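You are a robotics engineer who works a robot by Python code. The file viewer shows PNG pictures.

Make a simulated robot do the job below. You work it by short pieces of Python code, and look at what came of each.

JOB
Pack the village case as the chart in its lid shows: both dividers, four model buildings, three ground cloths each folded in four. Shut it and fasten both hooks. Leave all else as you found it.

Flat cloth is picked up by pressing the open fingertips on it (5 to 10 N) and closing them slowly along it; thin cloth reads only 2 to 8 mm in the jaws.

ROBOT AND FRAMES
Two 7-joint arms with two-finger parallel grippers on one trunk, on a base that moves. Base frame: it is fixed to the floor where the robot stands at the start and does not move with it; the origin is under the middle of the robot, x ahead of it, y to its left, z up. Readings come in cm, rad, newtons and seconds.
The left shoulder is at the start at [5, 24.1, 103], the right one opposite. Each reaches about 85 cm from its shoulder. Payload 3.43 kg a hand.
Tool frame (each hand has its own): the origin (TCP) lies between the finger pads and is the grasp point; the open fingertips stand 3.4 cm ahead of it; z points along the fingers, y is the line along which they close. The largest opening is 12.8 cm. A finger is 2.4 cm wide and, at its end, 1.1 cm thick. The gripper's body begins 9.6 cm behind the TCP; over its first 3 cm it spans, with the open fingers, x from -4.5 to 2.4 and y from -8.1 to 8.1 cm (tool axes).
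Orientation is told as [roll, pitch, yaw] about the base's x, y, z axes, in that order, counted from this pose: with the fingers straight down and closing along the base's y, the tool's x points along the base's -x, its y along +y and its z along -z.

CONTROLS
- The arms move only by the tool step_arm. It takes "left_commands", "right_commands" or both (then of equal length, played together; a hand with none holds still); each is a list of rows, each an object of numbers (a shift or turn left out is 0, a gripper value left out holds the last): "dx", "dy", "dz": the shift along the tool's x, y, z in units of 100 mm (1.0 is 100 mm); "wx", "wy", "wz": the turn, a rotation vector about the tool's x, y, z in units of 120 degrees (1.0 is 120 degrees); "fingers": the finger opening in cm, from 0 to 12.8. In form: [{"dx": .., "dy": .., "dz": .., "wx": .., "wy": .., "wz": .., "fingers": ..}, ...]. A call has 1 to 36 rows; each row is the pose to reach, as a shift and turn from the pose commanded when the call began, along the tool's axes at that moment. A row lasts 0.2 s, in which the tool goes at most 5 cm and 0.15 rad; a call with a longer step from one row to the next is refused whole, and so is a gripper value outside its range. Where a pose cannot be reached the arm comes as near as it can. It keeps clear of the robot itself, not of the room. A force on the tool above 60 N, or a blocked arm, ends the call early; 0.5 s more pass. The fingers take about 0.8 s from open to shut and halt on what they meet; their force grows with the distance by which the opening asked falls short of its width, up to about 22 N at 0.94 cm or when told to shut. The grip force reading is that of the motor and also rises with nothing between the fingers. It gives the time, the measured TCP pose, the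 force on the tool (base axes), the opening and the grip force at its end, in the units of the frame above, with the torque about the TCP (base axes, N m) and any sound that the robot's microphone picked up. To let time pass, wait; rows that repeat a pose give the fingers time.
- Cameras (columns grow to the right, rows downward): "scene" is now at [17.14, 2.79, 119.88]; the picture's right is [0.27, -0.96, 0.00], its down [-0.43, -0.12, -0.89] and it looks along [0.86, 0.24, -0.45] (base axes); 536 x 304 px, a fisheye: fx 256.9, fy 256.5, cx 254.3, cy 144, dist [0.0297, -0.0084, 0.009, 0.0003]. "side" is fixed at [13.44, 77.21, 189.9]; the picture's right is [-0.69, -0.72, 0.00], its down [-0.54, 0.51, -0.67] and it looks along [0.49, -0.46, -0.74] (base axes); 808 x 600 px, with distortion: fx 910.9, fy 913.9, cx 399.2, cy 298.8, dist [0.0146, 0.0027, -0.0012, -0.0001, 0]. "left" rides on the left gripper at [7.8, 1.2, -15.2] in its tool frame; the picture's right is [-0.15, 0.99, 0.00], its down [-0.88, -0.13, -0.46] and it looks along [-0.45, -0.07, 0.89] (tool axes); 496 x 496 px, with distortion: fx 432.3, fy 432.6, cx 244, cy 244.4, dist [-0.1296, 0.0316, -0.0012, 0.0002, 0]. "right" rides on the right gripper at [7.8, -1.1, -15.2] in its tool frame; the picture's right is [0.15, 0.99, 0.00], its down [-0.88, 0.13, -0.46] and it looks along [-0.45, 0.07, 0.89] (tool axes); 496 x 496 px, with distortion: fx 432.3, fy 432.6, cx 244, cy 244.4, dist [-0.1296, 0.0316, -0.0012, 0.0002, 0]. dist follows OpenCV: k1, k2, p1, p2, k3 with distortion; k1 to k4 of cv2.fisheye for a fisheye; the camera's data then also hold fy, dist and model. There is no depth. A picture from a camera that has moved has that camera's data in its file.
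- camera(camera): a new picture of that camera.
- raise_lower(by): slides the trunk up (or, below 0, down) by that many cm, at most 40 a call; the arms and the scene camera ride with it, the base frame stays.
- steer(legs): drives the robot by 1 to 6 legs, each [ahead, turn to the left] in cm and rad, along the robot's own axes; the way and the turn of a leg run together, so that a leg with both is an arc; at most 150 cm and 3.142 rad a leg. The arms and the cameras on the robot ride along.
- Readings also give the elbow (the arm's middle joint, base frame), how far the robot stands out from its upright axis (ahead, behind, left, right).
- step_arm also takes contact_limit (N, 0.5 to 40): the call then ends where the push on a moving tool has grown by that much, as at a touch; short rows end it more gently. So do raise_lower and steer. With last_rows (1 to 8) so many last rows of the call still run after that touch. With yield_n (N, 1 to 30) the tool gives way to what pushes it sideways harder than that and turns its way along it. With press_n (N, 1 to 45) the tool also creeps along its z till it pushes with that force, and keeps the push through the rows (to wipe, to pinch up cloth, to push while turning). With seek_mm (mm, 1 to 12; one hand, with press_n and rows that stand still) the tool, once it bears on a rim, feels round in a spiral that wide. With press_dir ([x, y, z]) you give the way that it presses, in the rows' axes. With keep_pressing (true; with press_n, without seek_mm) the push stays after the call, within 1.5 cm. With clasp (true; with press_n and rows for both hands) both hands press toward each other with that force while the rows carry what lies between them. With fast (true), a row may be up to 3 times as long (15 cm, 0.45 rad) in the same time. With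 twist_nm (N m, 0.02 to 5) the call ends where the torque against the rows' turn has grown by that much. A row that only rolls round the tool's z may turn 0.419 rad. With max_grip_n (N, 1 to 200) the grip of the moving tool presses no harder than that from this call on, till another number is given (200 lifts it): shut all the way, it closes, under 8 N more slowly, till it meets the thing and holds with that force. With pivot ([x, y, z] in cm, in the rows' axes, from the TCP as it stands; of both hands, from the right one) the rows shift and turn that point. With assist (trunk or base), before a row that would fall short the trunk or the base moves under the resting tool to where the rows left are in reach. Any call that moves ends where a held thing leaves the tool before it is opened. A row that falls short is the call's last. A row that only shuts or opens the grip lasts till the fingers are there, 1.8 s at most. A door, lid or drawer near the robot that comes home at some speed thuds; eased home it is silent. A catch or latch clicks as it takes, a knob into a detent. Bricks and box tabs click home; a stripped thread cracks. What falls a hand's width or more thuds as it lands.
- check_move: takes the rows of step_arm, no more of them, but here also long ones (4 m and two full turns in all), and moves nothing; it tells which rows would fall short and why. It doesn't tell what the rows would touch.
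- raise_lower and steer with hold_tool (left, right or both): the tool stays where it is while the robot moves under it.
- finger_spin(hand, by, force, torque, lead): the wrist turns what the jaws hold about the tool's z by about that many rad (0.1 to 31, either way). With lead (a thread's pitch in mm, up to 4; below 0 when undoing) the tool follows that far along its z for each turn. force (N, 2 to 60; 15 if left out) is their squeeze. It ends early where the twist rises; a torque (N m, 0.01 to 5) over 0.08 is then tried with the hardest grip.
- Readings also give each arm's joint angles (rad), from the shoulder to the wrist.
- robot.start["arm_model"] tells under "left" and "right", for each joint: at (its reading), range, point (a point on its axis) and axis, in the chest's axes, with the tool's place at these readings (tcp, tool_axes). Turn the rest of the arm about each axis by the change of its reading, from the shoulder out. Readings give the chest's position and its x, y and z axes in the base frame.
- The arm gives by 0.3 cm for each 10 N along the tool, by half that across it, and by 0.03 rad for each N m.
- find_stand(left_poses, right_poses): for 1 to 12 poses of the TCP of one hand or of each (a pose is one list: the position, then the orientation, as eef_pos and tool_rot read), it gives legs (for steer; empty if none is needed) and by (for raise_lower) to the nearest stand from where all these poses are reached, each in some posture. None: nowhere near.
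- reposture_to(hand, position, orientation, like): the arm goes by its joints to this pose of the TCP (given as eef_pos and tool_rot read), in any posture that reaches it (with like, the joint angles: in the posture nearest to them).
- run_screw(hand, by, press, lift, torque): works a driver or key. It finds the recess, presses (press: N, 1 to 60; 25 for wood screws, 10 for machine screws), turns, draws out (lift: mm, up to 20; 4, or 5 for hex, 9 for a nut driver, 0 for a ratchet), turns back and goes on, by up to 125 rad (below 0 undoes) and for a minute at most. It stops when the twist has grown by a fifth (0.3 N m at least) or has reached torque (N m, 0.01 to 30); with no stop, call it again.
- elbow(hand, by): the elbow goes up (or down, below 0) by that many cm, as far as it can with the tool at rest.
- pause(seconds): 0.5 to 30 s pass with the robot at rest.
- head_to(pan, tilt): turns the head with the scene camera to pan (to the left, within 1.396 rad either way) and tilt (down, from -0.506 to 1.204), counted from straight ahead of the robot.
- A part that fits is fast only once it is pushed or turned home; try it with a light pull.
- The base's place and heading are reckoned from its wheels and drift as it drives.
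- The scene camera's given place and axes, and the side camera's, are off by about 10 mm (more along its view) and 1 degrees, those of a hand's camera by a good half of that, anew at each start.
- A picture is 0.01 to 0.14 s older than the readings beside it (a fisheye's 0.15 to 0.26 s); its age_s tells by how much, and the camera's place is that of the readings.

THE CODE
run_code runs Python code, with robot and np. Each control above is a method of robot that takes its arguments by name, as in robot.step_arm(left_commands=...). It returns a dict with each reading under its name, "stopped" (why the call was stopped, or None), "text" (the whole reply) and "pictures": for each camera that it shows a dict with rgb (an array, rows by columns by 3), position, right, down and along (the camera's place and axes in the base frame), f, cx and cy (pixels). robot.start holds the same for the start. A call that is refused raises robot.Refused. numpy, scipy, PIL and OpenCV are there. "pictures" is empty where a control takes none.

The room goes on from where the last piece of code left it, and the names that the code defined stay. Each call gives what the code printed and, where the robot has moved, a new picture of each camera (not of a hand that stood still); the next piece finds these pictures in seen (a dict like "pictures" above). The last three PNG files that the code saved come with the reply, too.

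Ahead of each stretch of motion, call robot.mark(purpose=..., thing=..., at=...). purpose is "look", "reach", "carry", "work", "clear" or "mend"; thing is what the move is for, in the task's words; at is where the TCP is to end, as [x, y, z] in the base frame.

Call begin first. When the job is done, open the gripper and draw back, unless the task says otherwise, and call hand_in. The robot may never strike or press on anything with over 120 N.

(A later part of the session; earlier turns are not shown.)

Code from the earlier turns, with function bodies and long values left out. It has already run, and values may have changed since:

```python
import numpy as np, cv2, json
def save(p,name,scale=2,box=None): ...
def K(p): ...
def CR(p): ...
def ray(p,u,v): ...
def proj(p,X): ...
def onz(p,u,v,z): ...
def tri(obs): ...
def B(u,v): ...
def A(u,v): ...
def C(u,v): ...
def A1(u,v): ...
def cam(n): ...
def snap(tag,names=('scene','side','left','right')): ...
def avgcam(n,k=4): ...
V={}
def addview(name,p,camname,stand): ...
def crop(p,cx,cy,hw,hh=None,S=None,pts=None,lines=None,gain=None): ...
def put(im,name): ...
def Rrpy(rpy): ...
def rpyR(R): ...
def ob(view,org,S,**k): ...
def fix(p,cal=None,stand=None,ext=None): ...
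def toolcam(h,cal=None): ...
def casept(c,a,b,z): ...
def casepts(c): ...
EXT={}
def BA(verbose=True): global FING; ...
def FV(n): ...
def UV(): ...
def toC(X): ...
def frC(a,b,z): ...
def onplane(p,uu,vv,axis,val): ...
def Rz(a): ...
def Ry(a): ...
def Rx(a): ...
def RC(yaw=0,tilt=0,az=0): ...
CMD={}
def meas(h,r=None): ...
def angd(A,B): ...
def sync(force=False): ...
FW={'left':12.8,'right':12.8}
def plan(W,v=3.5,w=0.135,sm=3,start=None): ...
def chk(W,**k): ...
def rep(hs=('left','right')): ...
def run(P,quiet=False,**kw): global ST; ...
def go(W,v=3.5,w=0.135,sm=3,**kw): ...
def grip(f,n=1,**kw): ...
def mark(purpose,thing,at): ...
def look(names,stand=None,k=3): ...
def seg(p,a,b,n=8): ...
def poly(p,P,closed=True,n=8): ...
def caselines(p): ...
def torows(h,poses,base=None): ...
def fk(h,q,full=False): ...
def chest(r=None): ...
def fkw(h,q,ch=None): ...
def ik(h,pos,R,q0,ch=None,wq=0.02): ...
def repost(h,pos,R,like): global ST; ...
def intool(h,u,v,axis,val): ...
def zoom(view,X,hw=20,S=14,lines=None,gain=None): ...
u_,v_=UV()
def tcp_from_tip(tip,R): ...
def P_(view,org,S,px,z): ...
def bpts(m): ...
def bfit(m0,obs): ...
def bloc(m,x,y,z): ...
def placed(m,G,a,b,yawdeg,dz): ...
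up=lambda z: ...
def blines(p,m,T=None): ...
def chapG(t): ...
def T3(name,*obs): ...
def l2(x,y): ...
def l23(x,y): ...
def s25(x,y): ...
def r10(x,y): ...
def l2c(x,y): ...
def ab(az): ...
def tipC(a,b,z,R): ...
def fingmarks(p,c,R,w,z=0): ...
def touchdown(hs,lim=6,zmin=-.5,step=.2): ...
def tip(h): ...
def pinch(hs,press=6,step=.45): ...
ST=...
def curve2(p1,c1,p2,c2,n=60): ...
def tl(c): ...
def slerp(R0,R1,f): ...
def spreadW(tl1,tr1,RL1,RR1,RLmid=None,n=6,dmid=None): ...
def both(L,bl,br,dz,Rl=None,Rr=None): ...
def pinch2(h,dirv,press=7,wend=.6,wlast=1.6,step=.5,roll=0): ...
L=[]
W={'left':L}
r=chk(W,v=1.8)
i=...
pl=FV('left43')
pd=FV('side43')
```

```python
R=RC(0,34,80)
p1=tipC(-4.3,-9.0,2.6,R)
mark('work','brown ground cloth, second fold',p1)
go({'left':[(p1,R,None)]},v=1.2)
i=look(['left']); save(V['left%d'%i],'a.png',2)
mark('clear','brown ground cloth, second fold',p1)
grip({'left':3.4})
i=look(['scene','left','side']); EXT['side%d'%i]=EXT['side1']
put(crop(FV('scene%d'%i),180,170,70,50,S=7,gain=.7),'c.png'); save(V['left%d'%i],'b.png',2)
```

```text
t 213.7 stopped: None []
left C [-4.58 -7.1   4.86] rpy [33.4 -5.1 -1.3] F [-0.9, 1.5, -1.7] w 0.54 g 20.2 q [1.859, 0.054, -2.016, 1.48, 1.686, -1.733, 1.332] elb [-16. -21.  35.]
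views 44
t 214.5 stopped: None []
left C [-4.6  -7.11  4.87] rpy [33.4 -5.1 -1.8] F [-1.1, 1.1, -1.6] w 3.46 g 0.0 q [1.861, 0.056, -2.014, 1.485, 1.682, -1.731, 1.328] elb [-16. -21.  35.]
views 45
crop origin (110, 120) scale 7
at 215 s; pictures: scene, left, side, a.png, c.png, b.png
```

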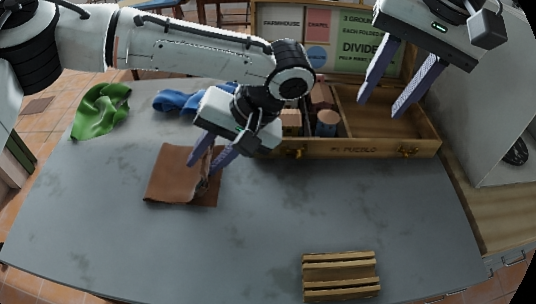

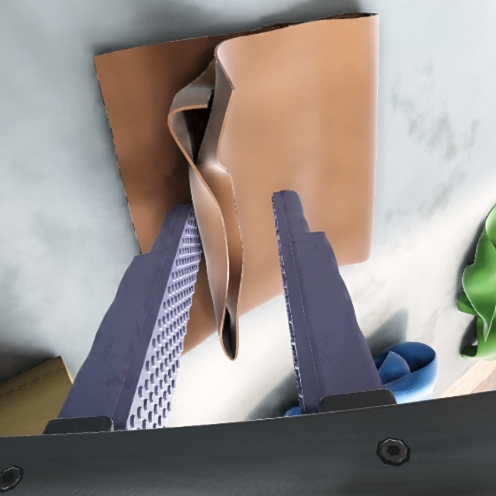

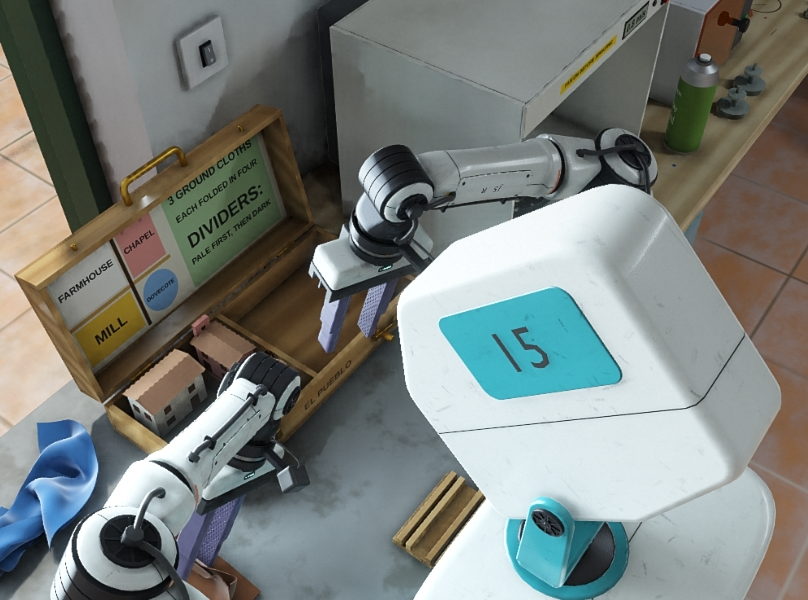

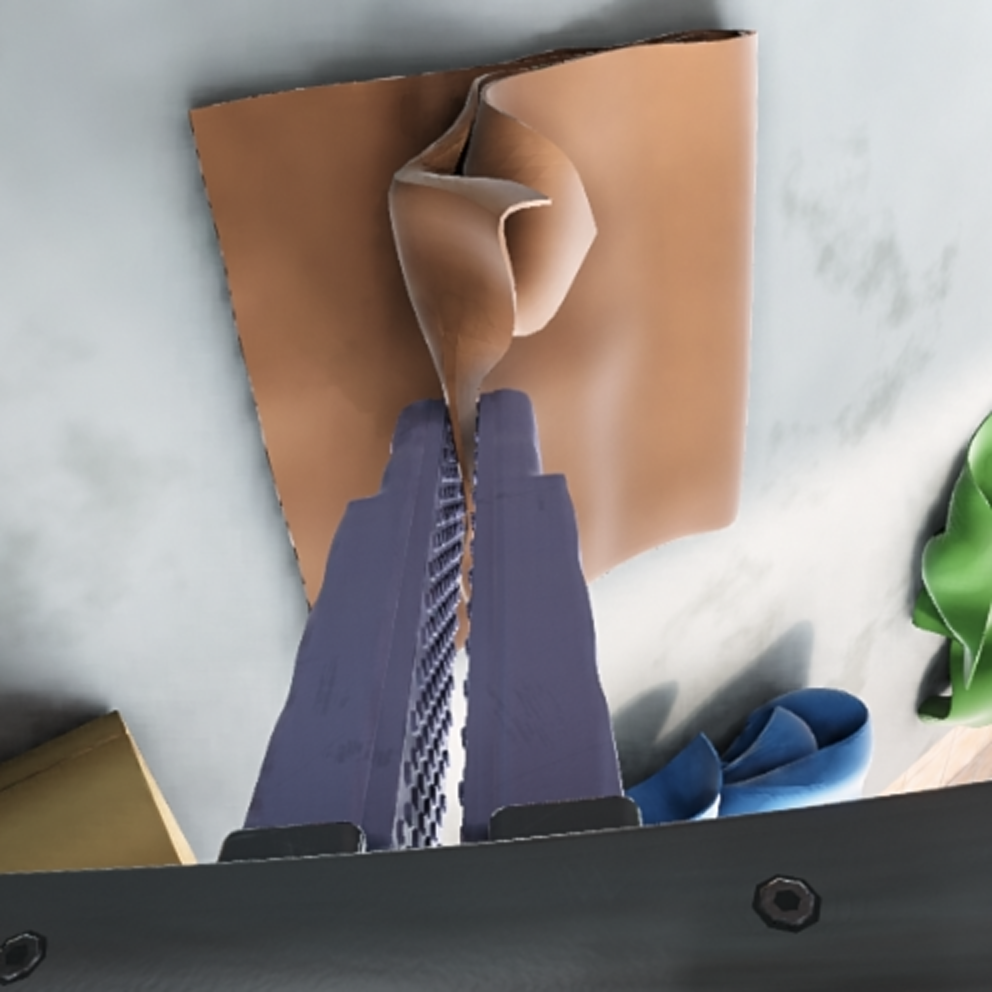

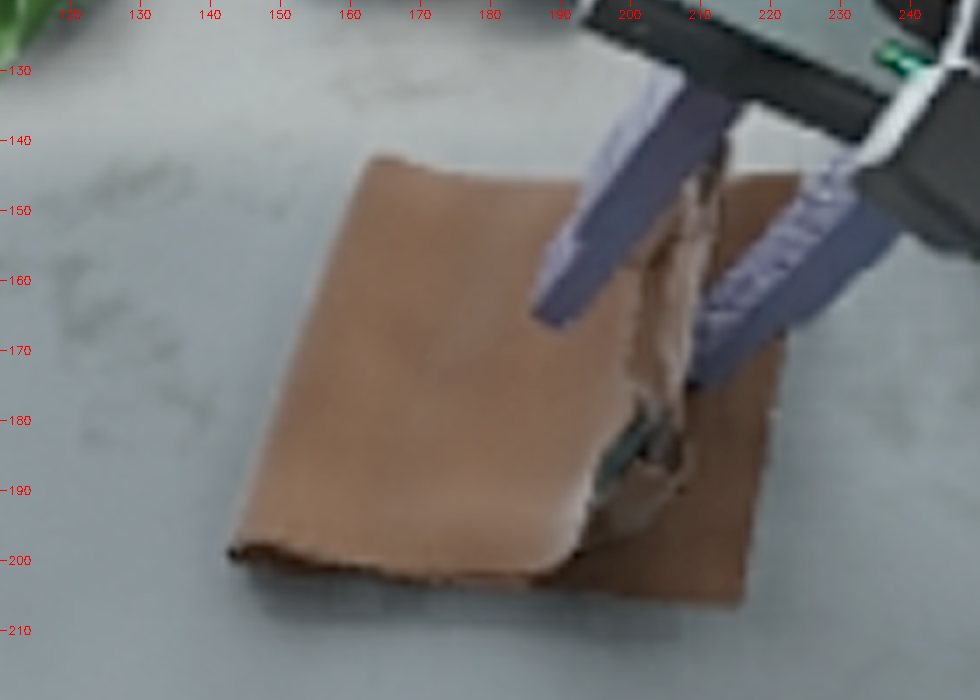

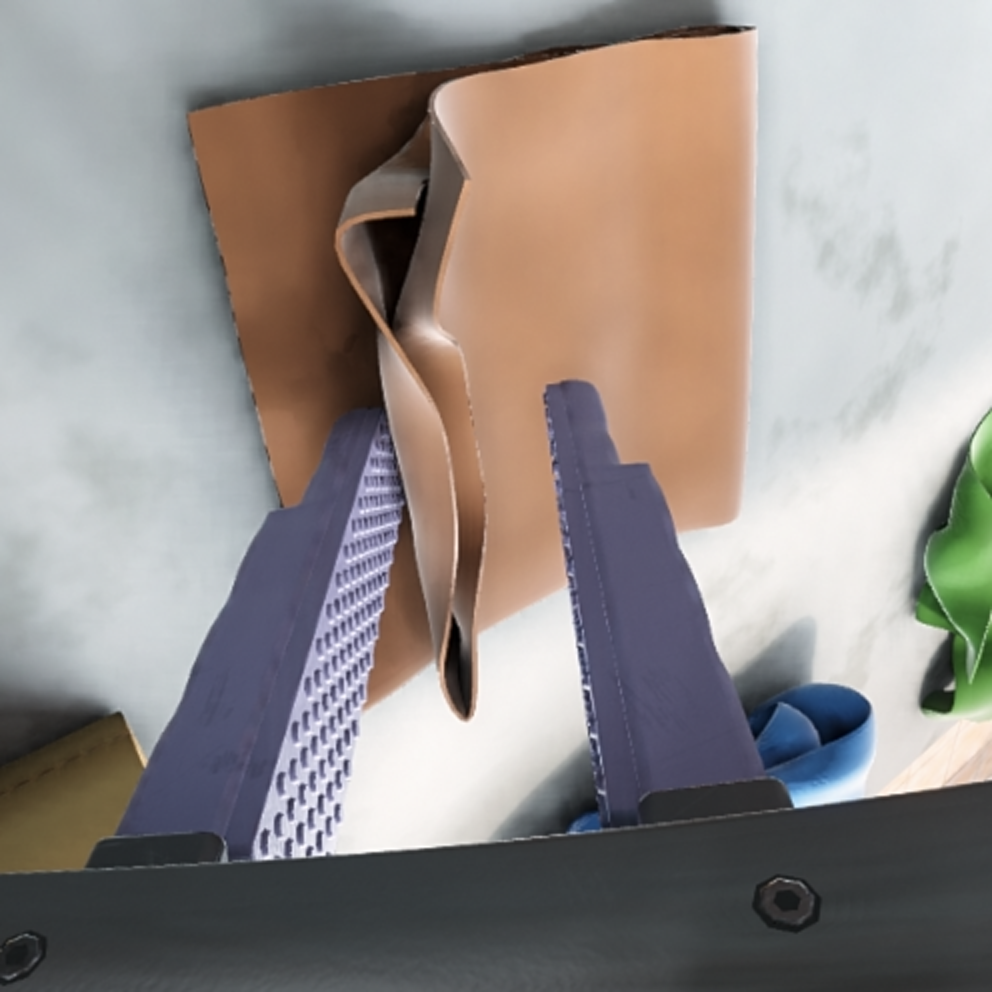

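```python
put(crop(FV('left38'),375,295,90,120,S=4,gain=1.2),'a.png')
put(crop(FV('right38'),365,110,85,110,S=4,gain=1.2),'b.png')
put(crop(FV('side40'),55,500,65,95,S=5),'c.png')
for n in ['left38','right38','side40','scene40','left37','right37','left34']: print(n,toC(FV(n)['position']).round(1))
```

```text
crop origin (285, 175) scale 4
crop origin (280, 0) scale 4
crop origin (-10, 405) scale 5
left38 [ -0.4 -39.7  30.4]
right38 [ -2.5 -13.2  31.6]
side40 [-55.7 -34.4 104.6]
scene40 [-35.    2.5  40.7]
left37 [-12.4 -36.4  49.9]
right37 [-14.3 -12.7  51.4]
left34 [-15.2  -7.1  55. ]
at 215 s; pictures: a.png, b.png, c.png
```

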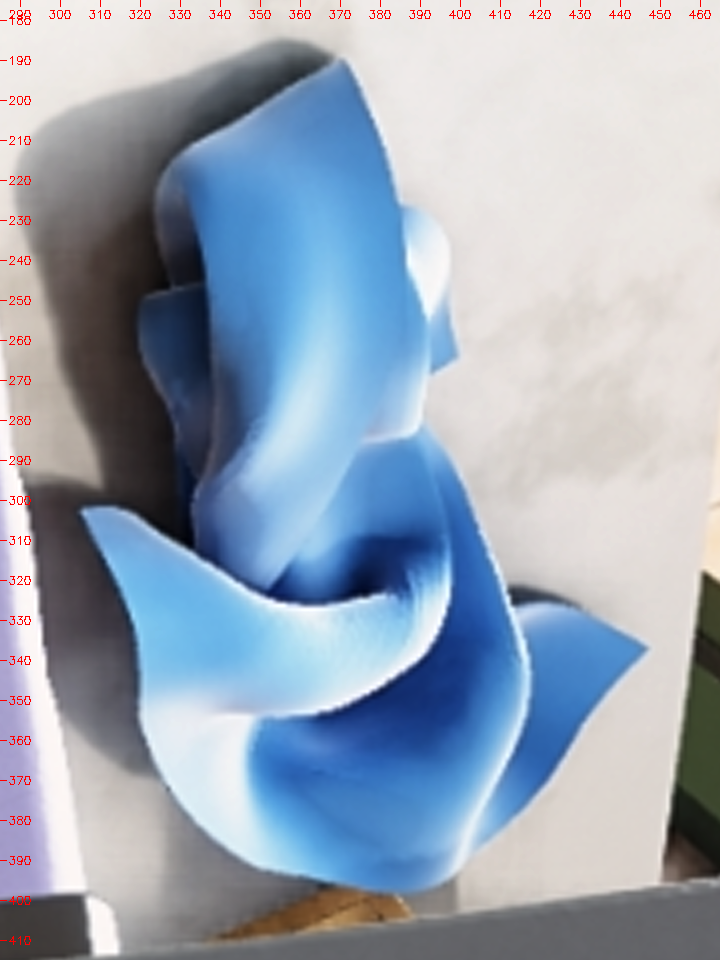

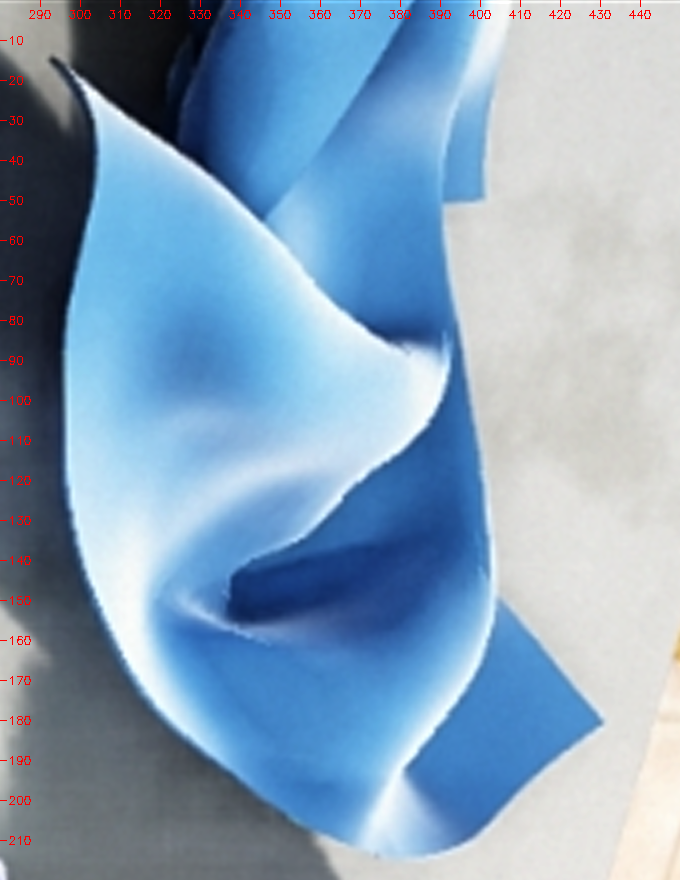

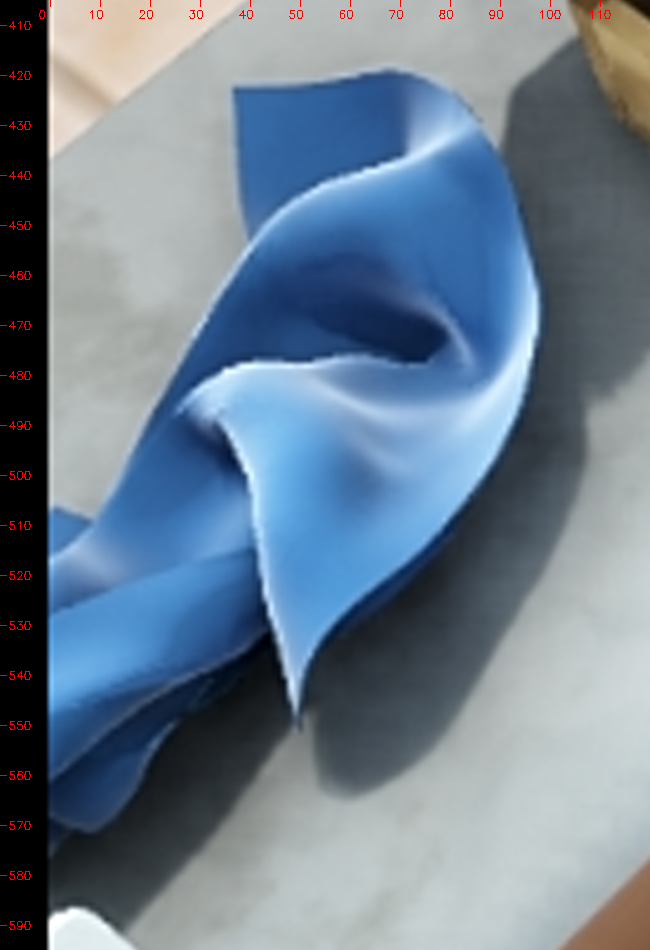

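```python
np.set_printoptions(suppress=True,linewidth=150)
T3('corner',('left38',305,302),('right38',293,14.5),('side40',50,551))
l,r,s=FV('left38'),FV('right38'),FV('side40')
e1l=[(305,302),(312,315),(318,328),(320,350),(324,367),(335,381),(350,392),(370,396),(385,398),(400,394),(420,373),(430,355),(447,337)]
e1r=[(293,14.5),(302,25),(304,45),(298,75),(296,100),(298,130),(305,155),(320,180),(345,197),(365,210),(385,214),(400,207),(415,192),(431,180)]
e1s=[(50,551),(51,540),(56,530),(66,521),(77,510),(88,498),(95,484),(98,467),(95,450),(89,435),(80,423),(68,419),(55,422),(37,422.5)]
print(curve2(s,e1s,l,e1l,300)); print(curve2(s,e1s,r,e1r,300))
e2l=[(305,302),(316,302),(333,312),(353,324),(370,326),(385,322)]
e2r=[(293,14.5),(303,24),(325,38),(347,55),(362,75),(376,86),(390,88)]
e2s=[(50,551),(47,537),(43,520),(40,502),(36,491),(28,486)]
print(curve2(r,e2r,l,e2l,300)); print(curve2(s,e2s,l,e2l,300))
```

```text
corner [ 11.8 -17.4   1.6] [0.13 0.09 0.04]
[[ 11.9  -17.37   1.57   0.16]
 [ 11.97 -16.62   2.96   0.02]
 [ 11.93 -15.55   3.92   0.  ]
 [ 12.02 -14.     3.75   0.  ]
 [ 12.2  -12.17   3.66   0.  ]
 [ 12.8  -10.1    3.08   0.02]
 [ 13.63  -8.22   3.12   0.02]
 [ 14.97  -6.43   3.59   0.02]
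 [ 17.08  -5.02   3.92   0.02]
 [ 19.33  -4.02   4.25   0.02]
 [ 22.65  -3.12   3.16   0.  ]
 [ 25.38  -3.3    2.02   0.  ]
 [ 26.59  -4.62   1.81   0.02]
 [ 28.45  -6.16   1.9    0.  ]]
[[ 11.83 -17.39   1.52   0.  ]
 [ 11.64 -16.68   3.41   0.06]
 [  9.61 -16.19   7.36   0.  ]
 [ 11.06 -14.29   5.2    0.02]
 [ 10.93 -12.58   5.54   0.  ]
 [ 12.05 -10.37   4.22   0.02]
 [-32.42 -25.61  70.55   0.  ]
 [-15.94 -18.67  47.8    0.  ]
 [ -4.15 -13.59  33.3    0.  ]
 [ -6.75 -14.57  39.13   0.  ]
 [-16.09 -18.59  53.34   0.  ]
 [-34.88 -26.42  78.29   0.  ]
 [ 27.43  -4.3    0.76   0.02]
 [ 30.08  -5.61  -0.09   0.  ]]
[[ 11.82 -17.42   1.66   0.22]
 [ 12.69 -16.96   1.45   0.  ]
 [ 13.97 -16.2    2.65   0.  ]
 [ 15.18 -15.25   3.99   0.  ]
 [ 16.89 -14.12   3.79   0.  ]
 [ 18.53 -13.54   3.51   0.  ]
 [ 19.17 -13.58   3.85   0.66]]
[[ 11.9  -17.37   1.57   0.16]
 [ 13.52 -16.43   1.74   0.  ]
 [ 14.77 -15.5    3.27   0.  ]
 [ 16.75 -14.19   3.78   0.  ]
 [ 18.72 -13.4    3.39   0.  ]
 [ 19.13 -13.74   4.05   0.84]]
at 215 s; pictures: none, as the robot has not moved
```

```python
R=CMD['left'][1]; RW=RC(-70,30,0)
W={'left':[(tipC(-4.6,-5.0,2.7,R),R,None,1.2),(tipC(-4.8,-4.5,9,RC(-5,28,75)),RC(-5,28,75),None,2.5),(tipC(-3,-18,14,RC(-30,20,35)),RC(-30,20,35),None),(tipC(2,-42,13,RW),RW,3.0)]}
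r=chk(W)
if 'short' not in r['text']:
    mark('clear','brown ground cloth, second fold',W['left'][-1][0])
    go(W)
    i=look(['scene','left','side']); EXT['side%d'%i]=EXT['side1']
    put(crop(FV('scene%d'%i),180,170,70,50,S=7,gain=.7),'a.png'); save(V['left%d'%i],'b.png',2);put(crop(FV('side%d'%i),190,555,90,45,S=6,gain=.8),'c.png')
```

```text
20 rows: every row is in reach
  off left 0.36 0.008
t 219.2 stopped: None []
left C [  0.37 -41.91  15.39] rpy [ 28.1  -9.7 -72.5] F [1.1, -0.8, -3.3] w 3.17 g 0.2 q [2.03, 1.405, -1.803, 1.785, 1.492, -1.293, -0.82] elb [-39. -51.  30.]
views 46
crop origin (110, 120) scale 7
crop origin (100, 510) scale 6
at 219 s; pictures: scene, left, side, a.png, b.png, c.png
```

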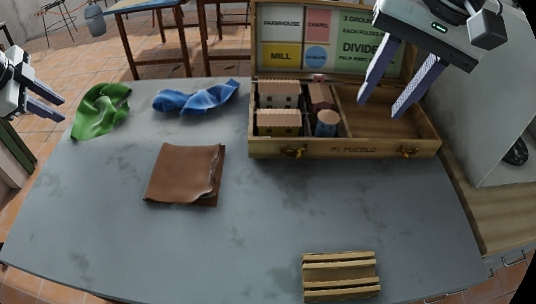

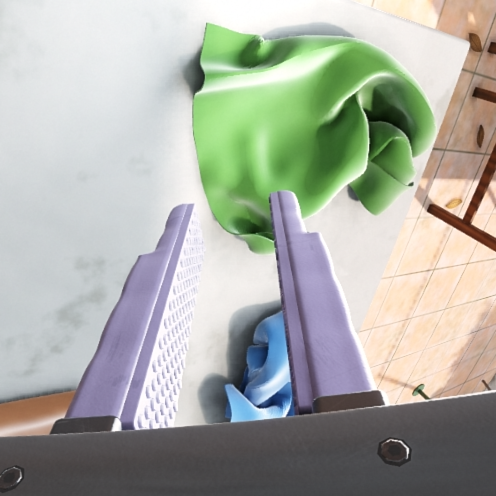

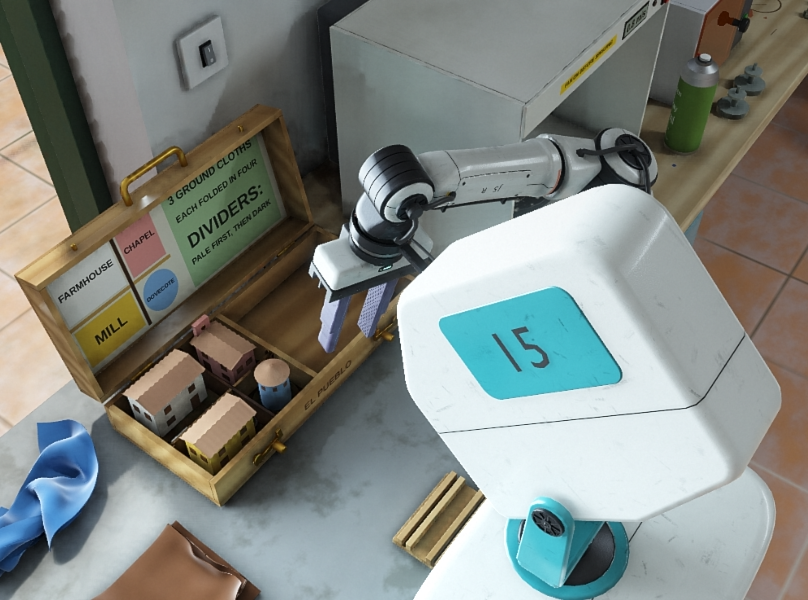

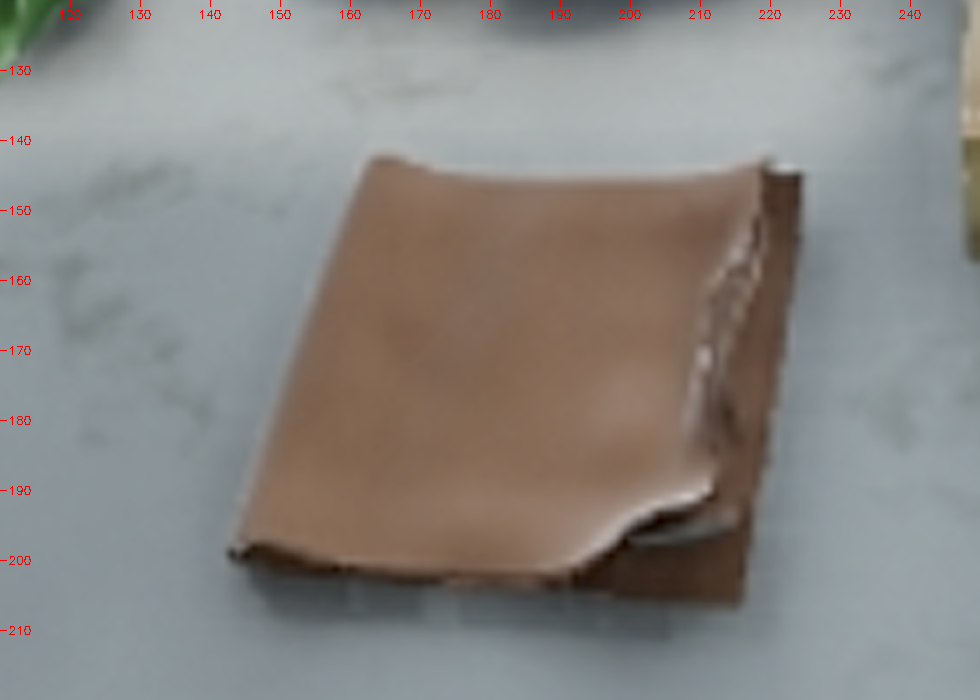

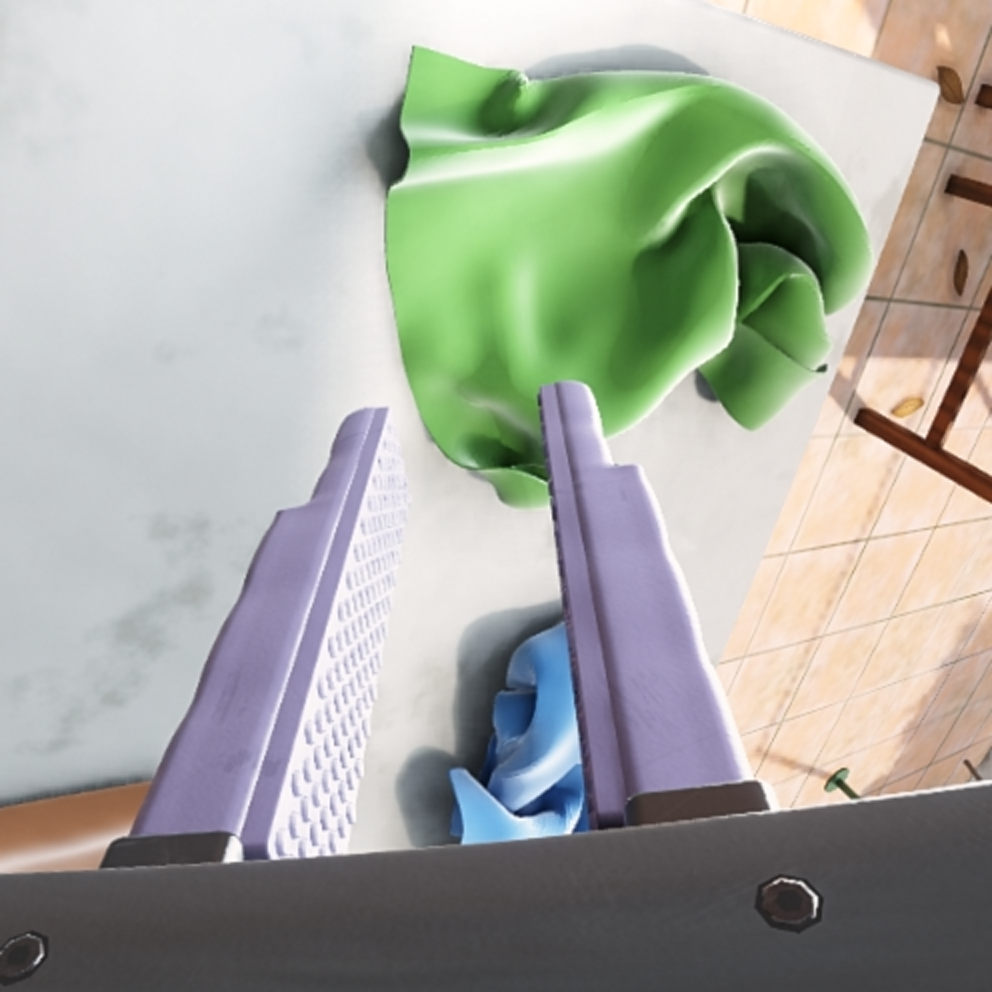

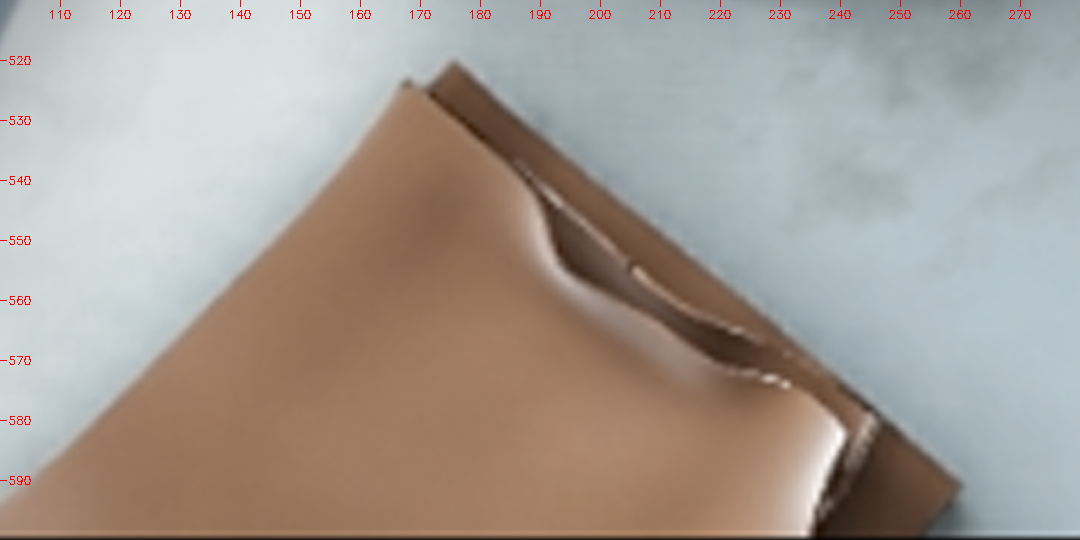

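```python
q=np.array(ST['right_joint angles'])
for t in (0,8,14,20):
    R=RC(0,t,0); qq,e=ik('right',tipC(-4.3,-18.5,0.5,R),R,q); print(t,qq.round(2),round(e,2))
for R in (RC(0,5,0),RC(0,12,0),RC(0,20,-60)):
    qq,e=ik('right',tipC(10,27,2,R),R,q); print(qq.round(2),round(e,2))
R=RC(0,14,10)
W={'right':[(tipC(-5,-13,8,R),R,4.5)]}
r=chk(W)
if 'short' not in r['text']:
    mark('reach','brown ground cloth, folded',W['right'][-1][0])
    go(W)
    i=look(['scene','right','side']); EXT['side%d'%i]=EXT['side1']
    save(V['right%d'%i],'b.png',2)
```

```text
0 [ 1.57 -0.38 -1.57  0.86 -1.58  1.44 -1.91] 3.39
8 [ 1.57 -0.38 -1.57  0.96 -1.72  1.44 -1.81] 2.55
14 [ 1.55 -0.38 -1.57  1.04 -1.84  1.45 -1.72] 2.08
20 [ 1.53 -0.38 -1.57  1.12 -1.97  1.47 -1.64] 1.76
[ 1.62  0.53 -1.6   1.1  -1.58  1.51 -2.58] 0.0
[ 1.62  0.63 -1.62  1.31 -1.66  1.4  -2.46] 0.0
[ 1.68  0.42 -1.77  1.21 -1.76  1.56 -2.36] 0.0
12 rows: every row is in reach
t 222.1 stopped: None []
right C [ -5.84 -12.84  10.89] rpy [  2.  -13.6   0. ] F [-1.3, -2.3, 2.2] w 4.61 g 0.1 q [1.772, -0.26, -1.58, 1.18, -1.597, 1.52, -1.709] elb [-17.  17.  33.]
views 47
at 222 s; pictures: scene, right, side, b.png
```

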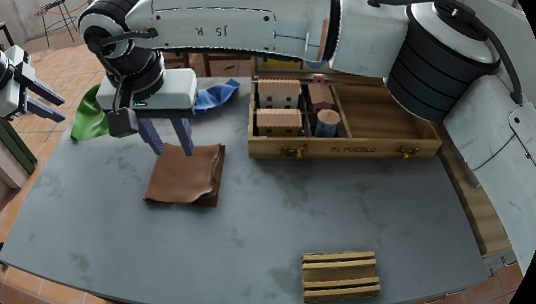

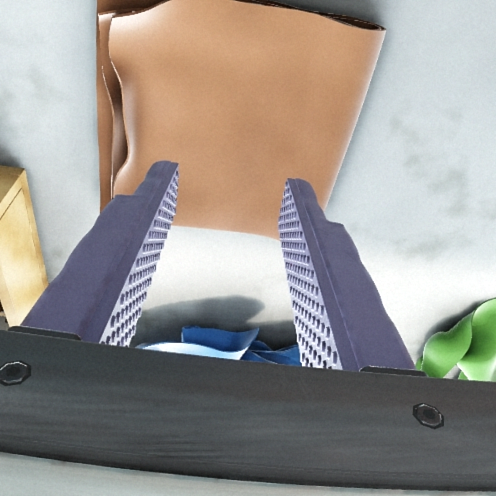

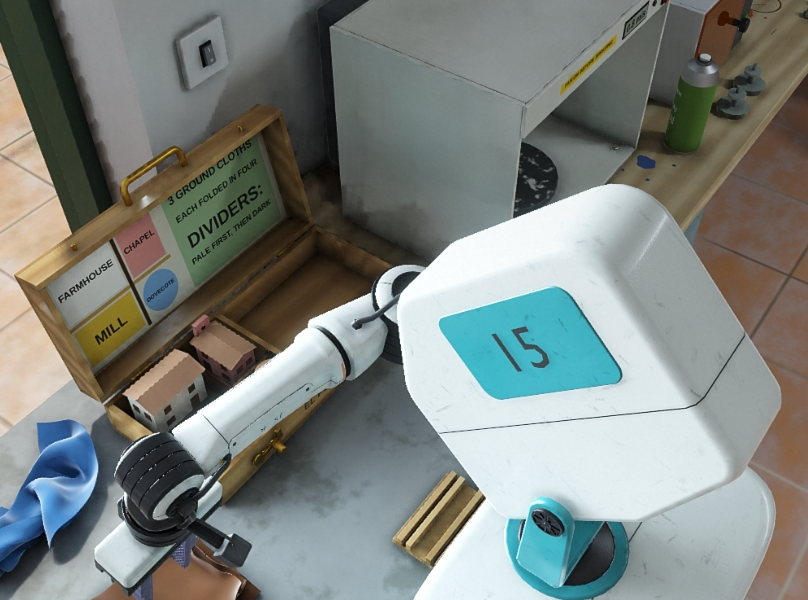

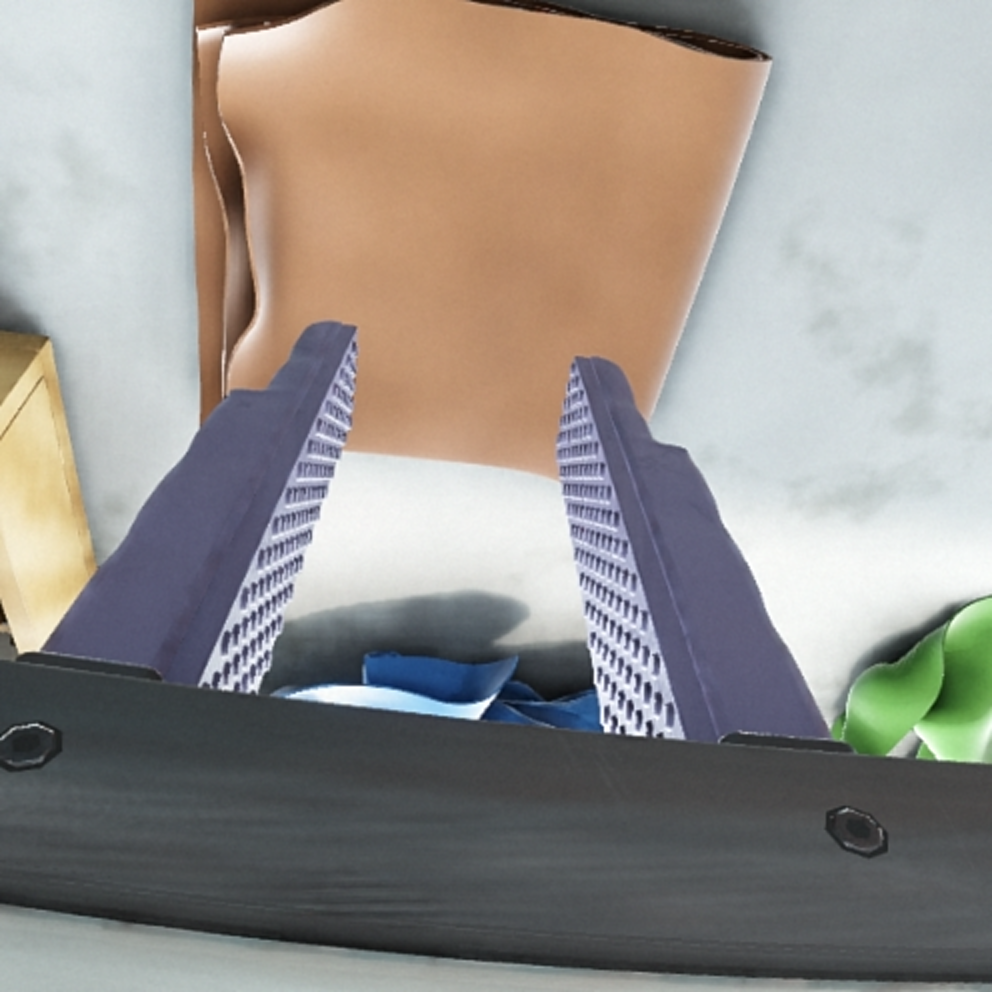

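```python
pr,ps,pd=FV('right47'),FV('scene47'),FV('side46')
put(crop(pr,130,50,50,50,S=8,gain=.8),'a.png')
put(crop(ps,203,190,22,22,S=18,gain=.6),'b.png')
T3('C',('right47',112.5,18),('scene47',212.3,189.5),('side46',241,582))
T3('inner',('right47',98,14),('scene47',215.3,194.3),('side46',246,579.5))
T3('far right top',('scene47',220,143),('side46',168,523.5))
T3('far right low',('scene47',225,145),('side46',175.7,520))
T3('near left',('right47',386,30),('scene47',142.5,199))
T3('near right low',('scene47',216,206.5),('side46',260,591))
for uv in [(175,226),(230,230),(275,237)]: print(onplane(pr,*uv,2,.4).round(2))
for uv in [(165,142.5),(180,145.5),(195,146),(210,145.5)]: print(onplane(ps,*uv,2,.4).round(2))
for uv in [(120,573),(140,553),(155,538)]: print(onplane(pd,*uv,2,.4).round(2))
```

```text
crop origin (80, 0) scale 8
crop origin (181, 168) scale 18
C [-10.1  -6.4   2.1] [0.36 0.53 0.19]
inner [-10.2  -5.7   1.4] [0.13 0.11 0.1 ]
far right top [ 2.9 -6.2  1.4] [0.05 0.05]
far right low [ 2.7 -5.1  1. ] [0.04 0.04]
near left [-11.5 -20.    0.6] [0.02 0.02]
near right low [-11.9  -5.5   0. ] [0.02 0.02]
[  3.05 -10.04   0.4 ]
[  2.86 -13.84   0.4 ]
[  3.04 -17.05   0.4 ]
[  3.81 -19.28   0.4 ]
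[  2.92 -15.43   0.4 ]
[  2.81 -11.92   0.4 ]
[ 3.01 -8.56  0.4 ]
[  3.3  -14.03   0.4 ]
[  3.32 -10.77   0.4 ]
[ 3.33 -8.25  0.4 ]
at 222 s; pictures: a.png, b.png
```

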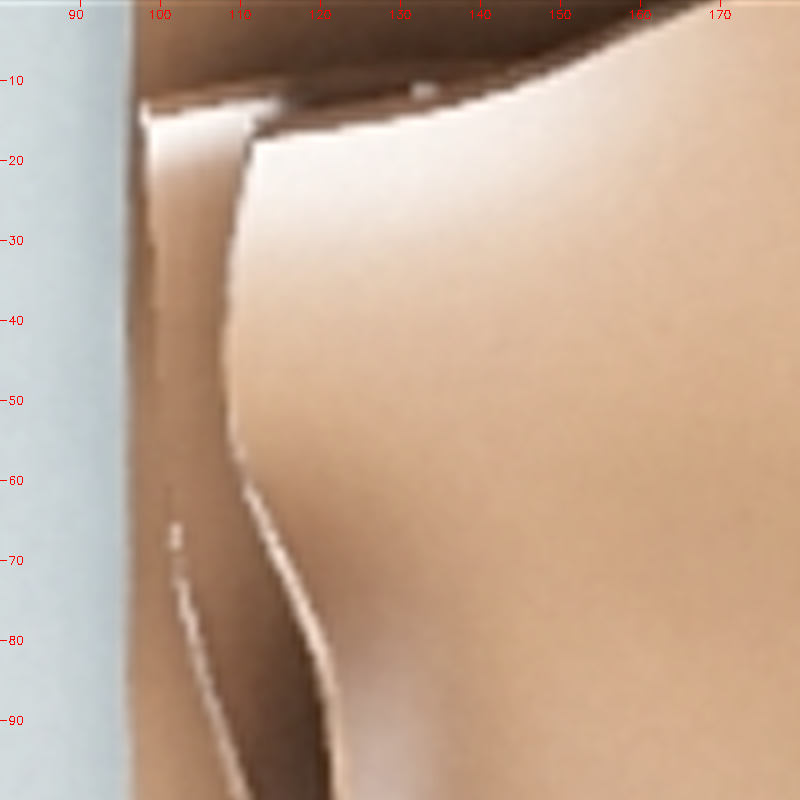

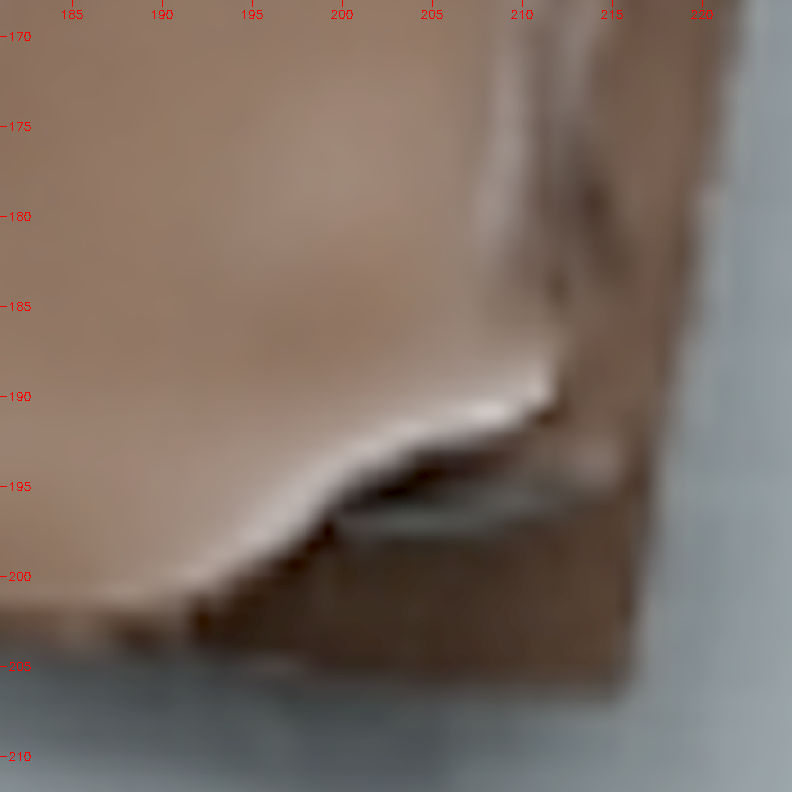

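```python
for uv in [(165,202.5),(180,203.8)]: print(onplane(ps,*uv,2,.1).round(2))
for uv in [(260,1),(300,8)]: print(onplane(pr,*uv,2,.1).round(2))
RP=RC(-90,7.5,0)
W={'right':[(tipC(-9.8,-12.7,4,RP),RP,4.8),(tipC(-9.8,-12.7,1.5,RP),RP,4.8,2)]}
r=chk(W)
if 'short' not in r['text']:
    mark('reach','brown ground cloth, folded',tipC(-9.8,-12.7,.4,RP))
    go(W,w=.15)
    i=look(['right']); p=FV('right%d'%i)
    put(crop(p,230,170,130,130,S=3,lines=fingmarks(p,(-9.8,-12.7),RC(-90,0,0),4.8,0)),'a.png'); print(tip('right'))
```

```text
[-11.64 -15.41   0.1 ]
[-11.73 -12.38   0.1 ]
[-11.7  -13.44   0.1 ]
[-11.68 -15.48   0.1 ]
15 rows: every row is in reach
t 225.1 stopped: None []
right C [-10.32 -12.68   4.54] rpy [  7.1  -0.2 -89.9] F [-0.8, -0.7, 0.5] w 4.61 g 0.1 q [1.665, -0.274, -1.642, 1.25, -1.578, 1.503, -0.056] elb [-17.  17.  30.]
views 48
crop origin (100, 40) scale 3
[ -9.89 -12.67   1.38]
at 225 s; pictures: scene, right, side, a.png
```

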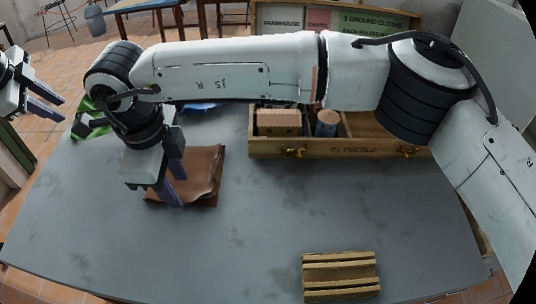

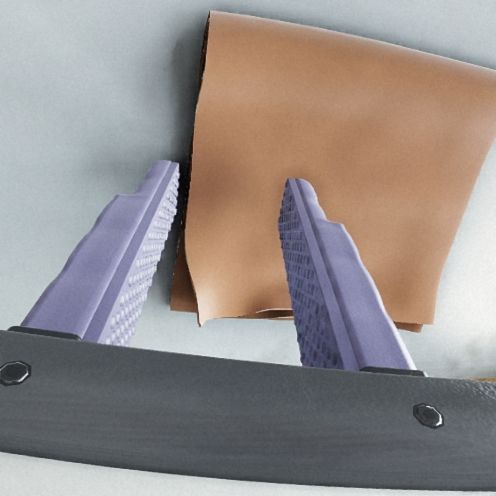

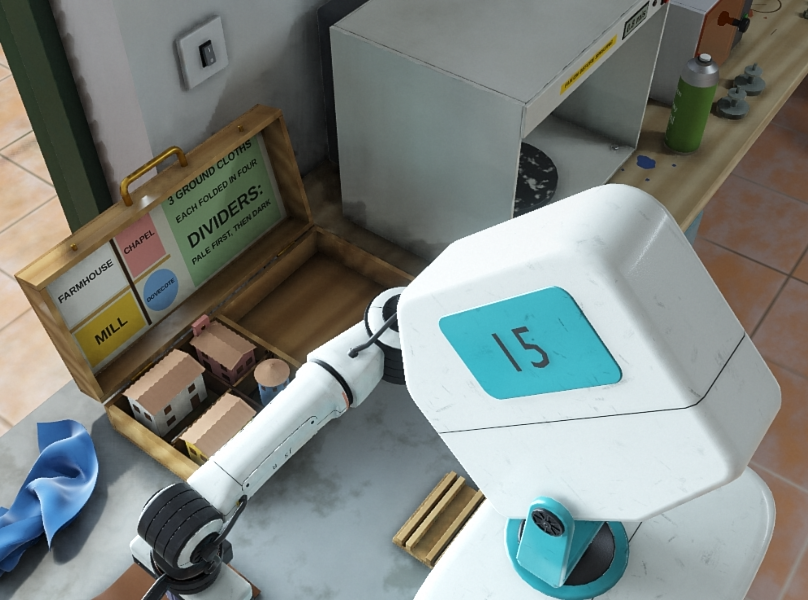

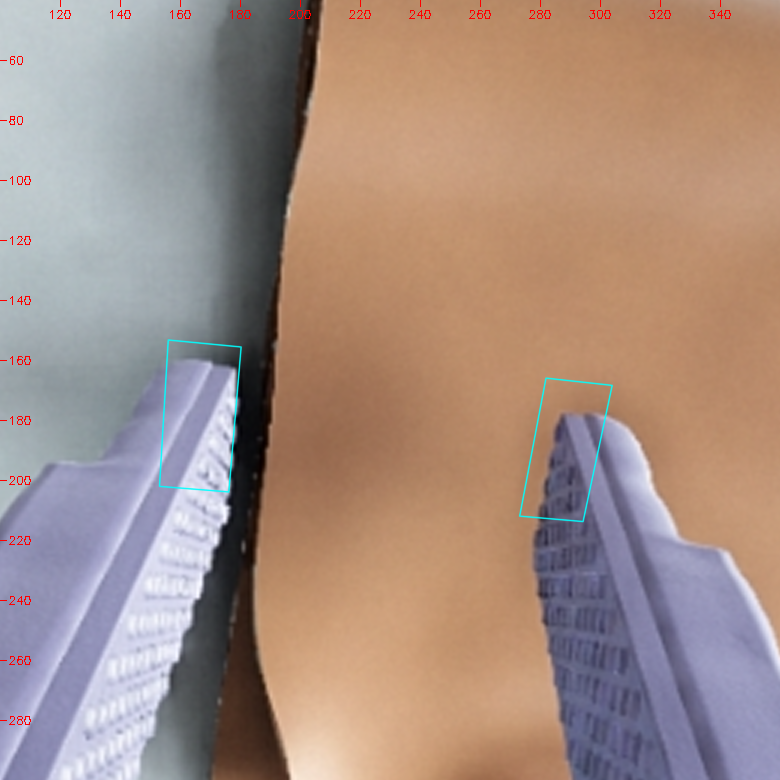

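```python
mark('work','brown ground cloth, pinch the packet',tipC(-7.9,-12.7,.3,RP))
CMD['right']=(CMD['right'][0],CMD['right'][1])
touchdown(['right'],lim=6,zmin=-.2,step=.25)
pinch2('right',u_,press=7,wend=1.2,wlast=2.3)
i=look(['right','scene']); put(crop(FV('right%d'%i),240,190,180,180,S=3,gain=1.1),'a.png')
put(crop(FV('scene%d'%i),180,175,60,45,S=8,gain=.7),'b.png')
```

```text
t 227.0 stopped: stopped in row 7 (right hand): the force on the tool changed by as much as was asked; the commanded pose now lies on the row's line, as far along as the tool got []
right C [-10.37 -12.62   3.62] rpy [  6.9  -0.1 -89.8] F [0.4, -0.4, 1.0] w 4.86 g 0.4 q [1.649, -0.272, -1.656, 1.253, -1.587, 1.489, -0.056] elb [-17.  17.  29.]
right tip [ -9.97 -12.62   0.46]
t 230.1 stopped: None []
right C [ -8.36 -12.61   3.44] rpy [  7.6  -0.1 -90.2] F [-1.0, -1.6, 8.2] w 1.04 g 21.6 q [1.642, -0.283, -1.665, 1.178, -1.595, 1.48, -0.11] elb [-17.  17.  29.]
right tip [ -7.91 -12.6    0.28]
views 49
crop origin (60, 10) scale 3
crop origin (120, 130) scale 8
at 230 s; pictures: scene, right, side, a.png, b.png
```

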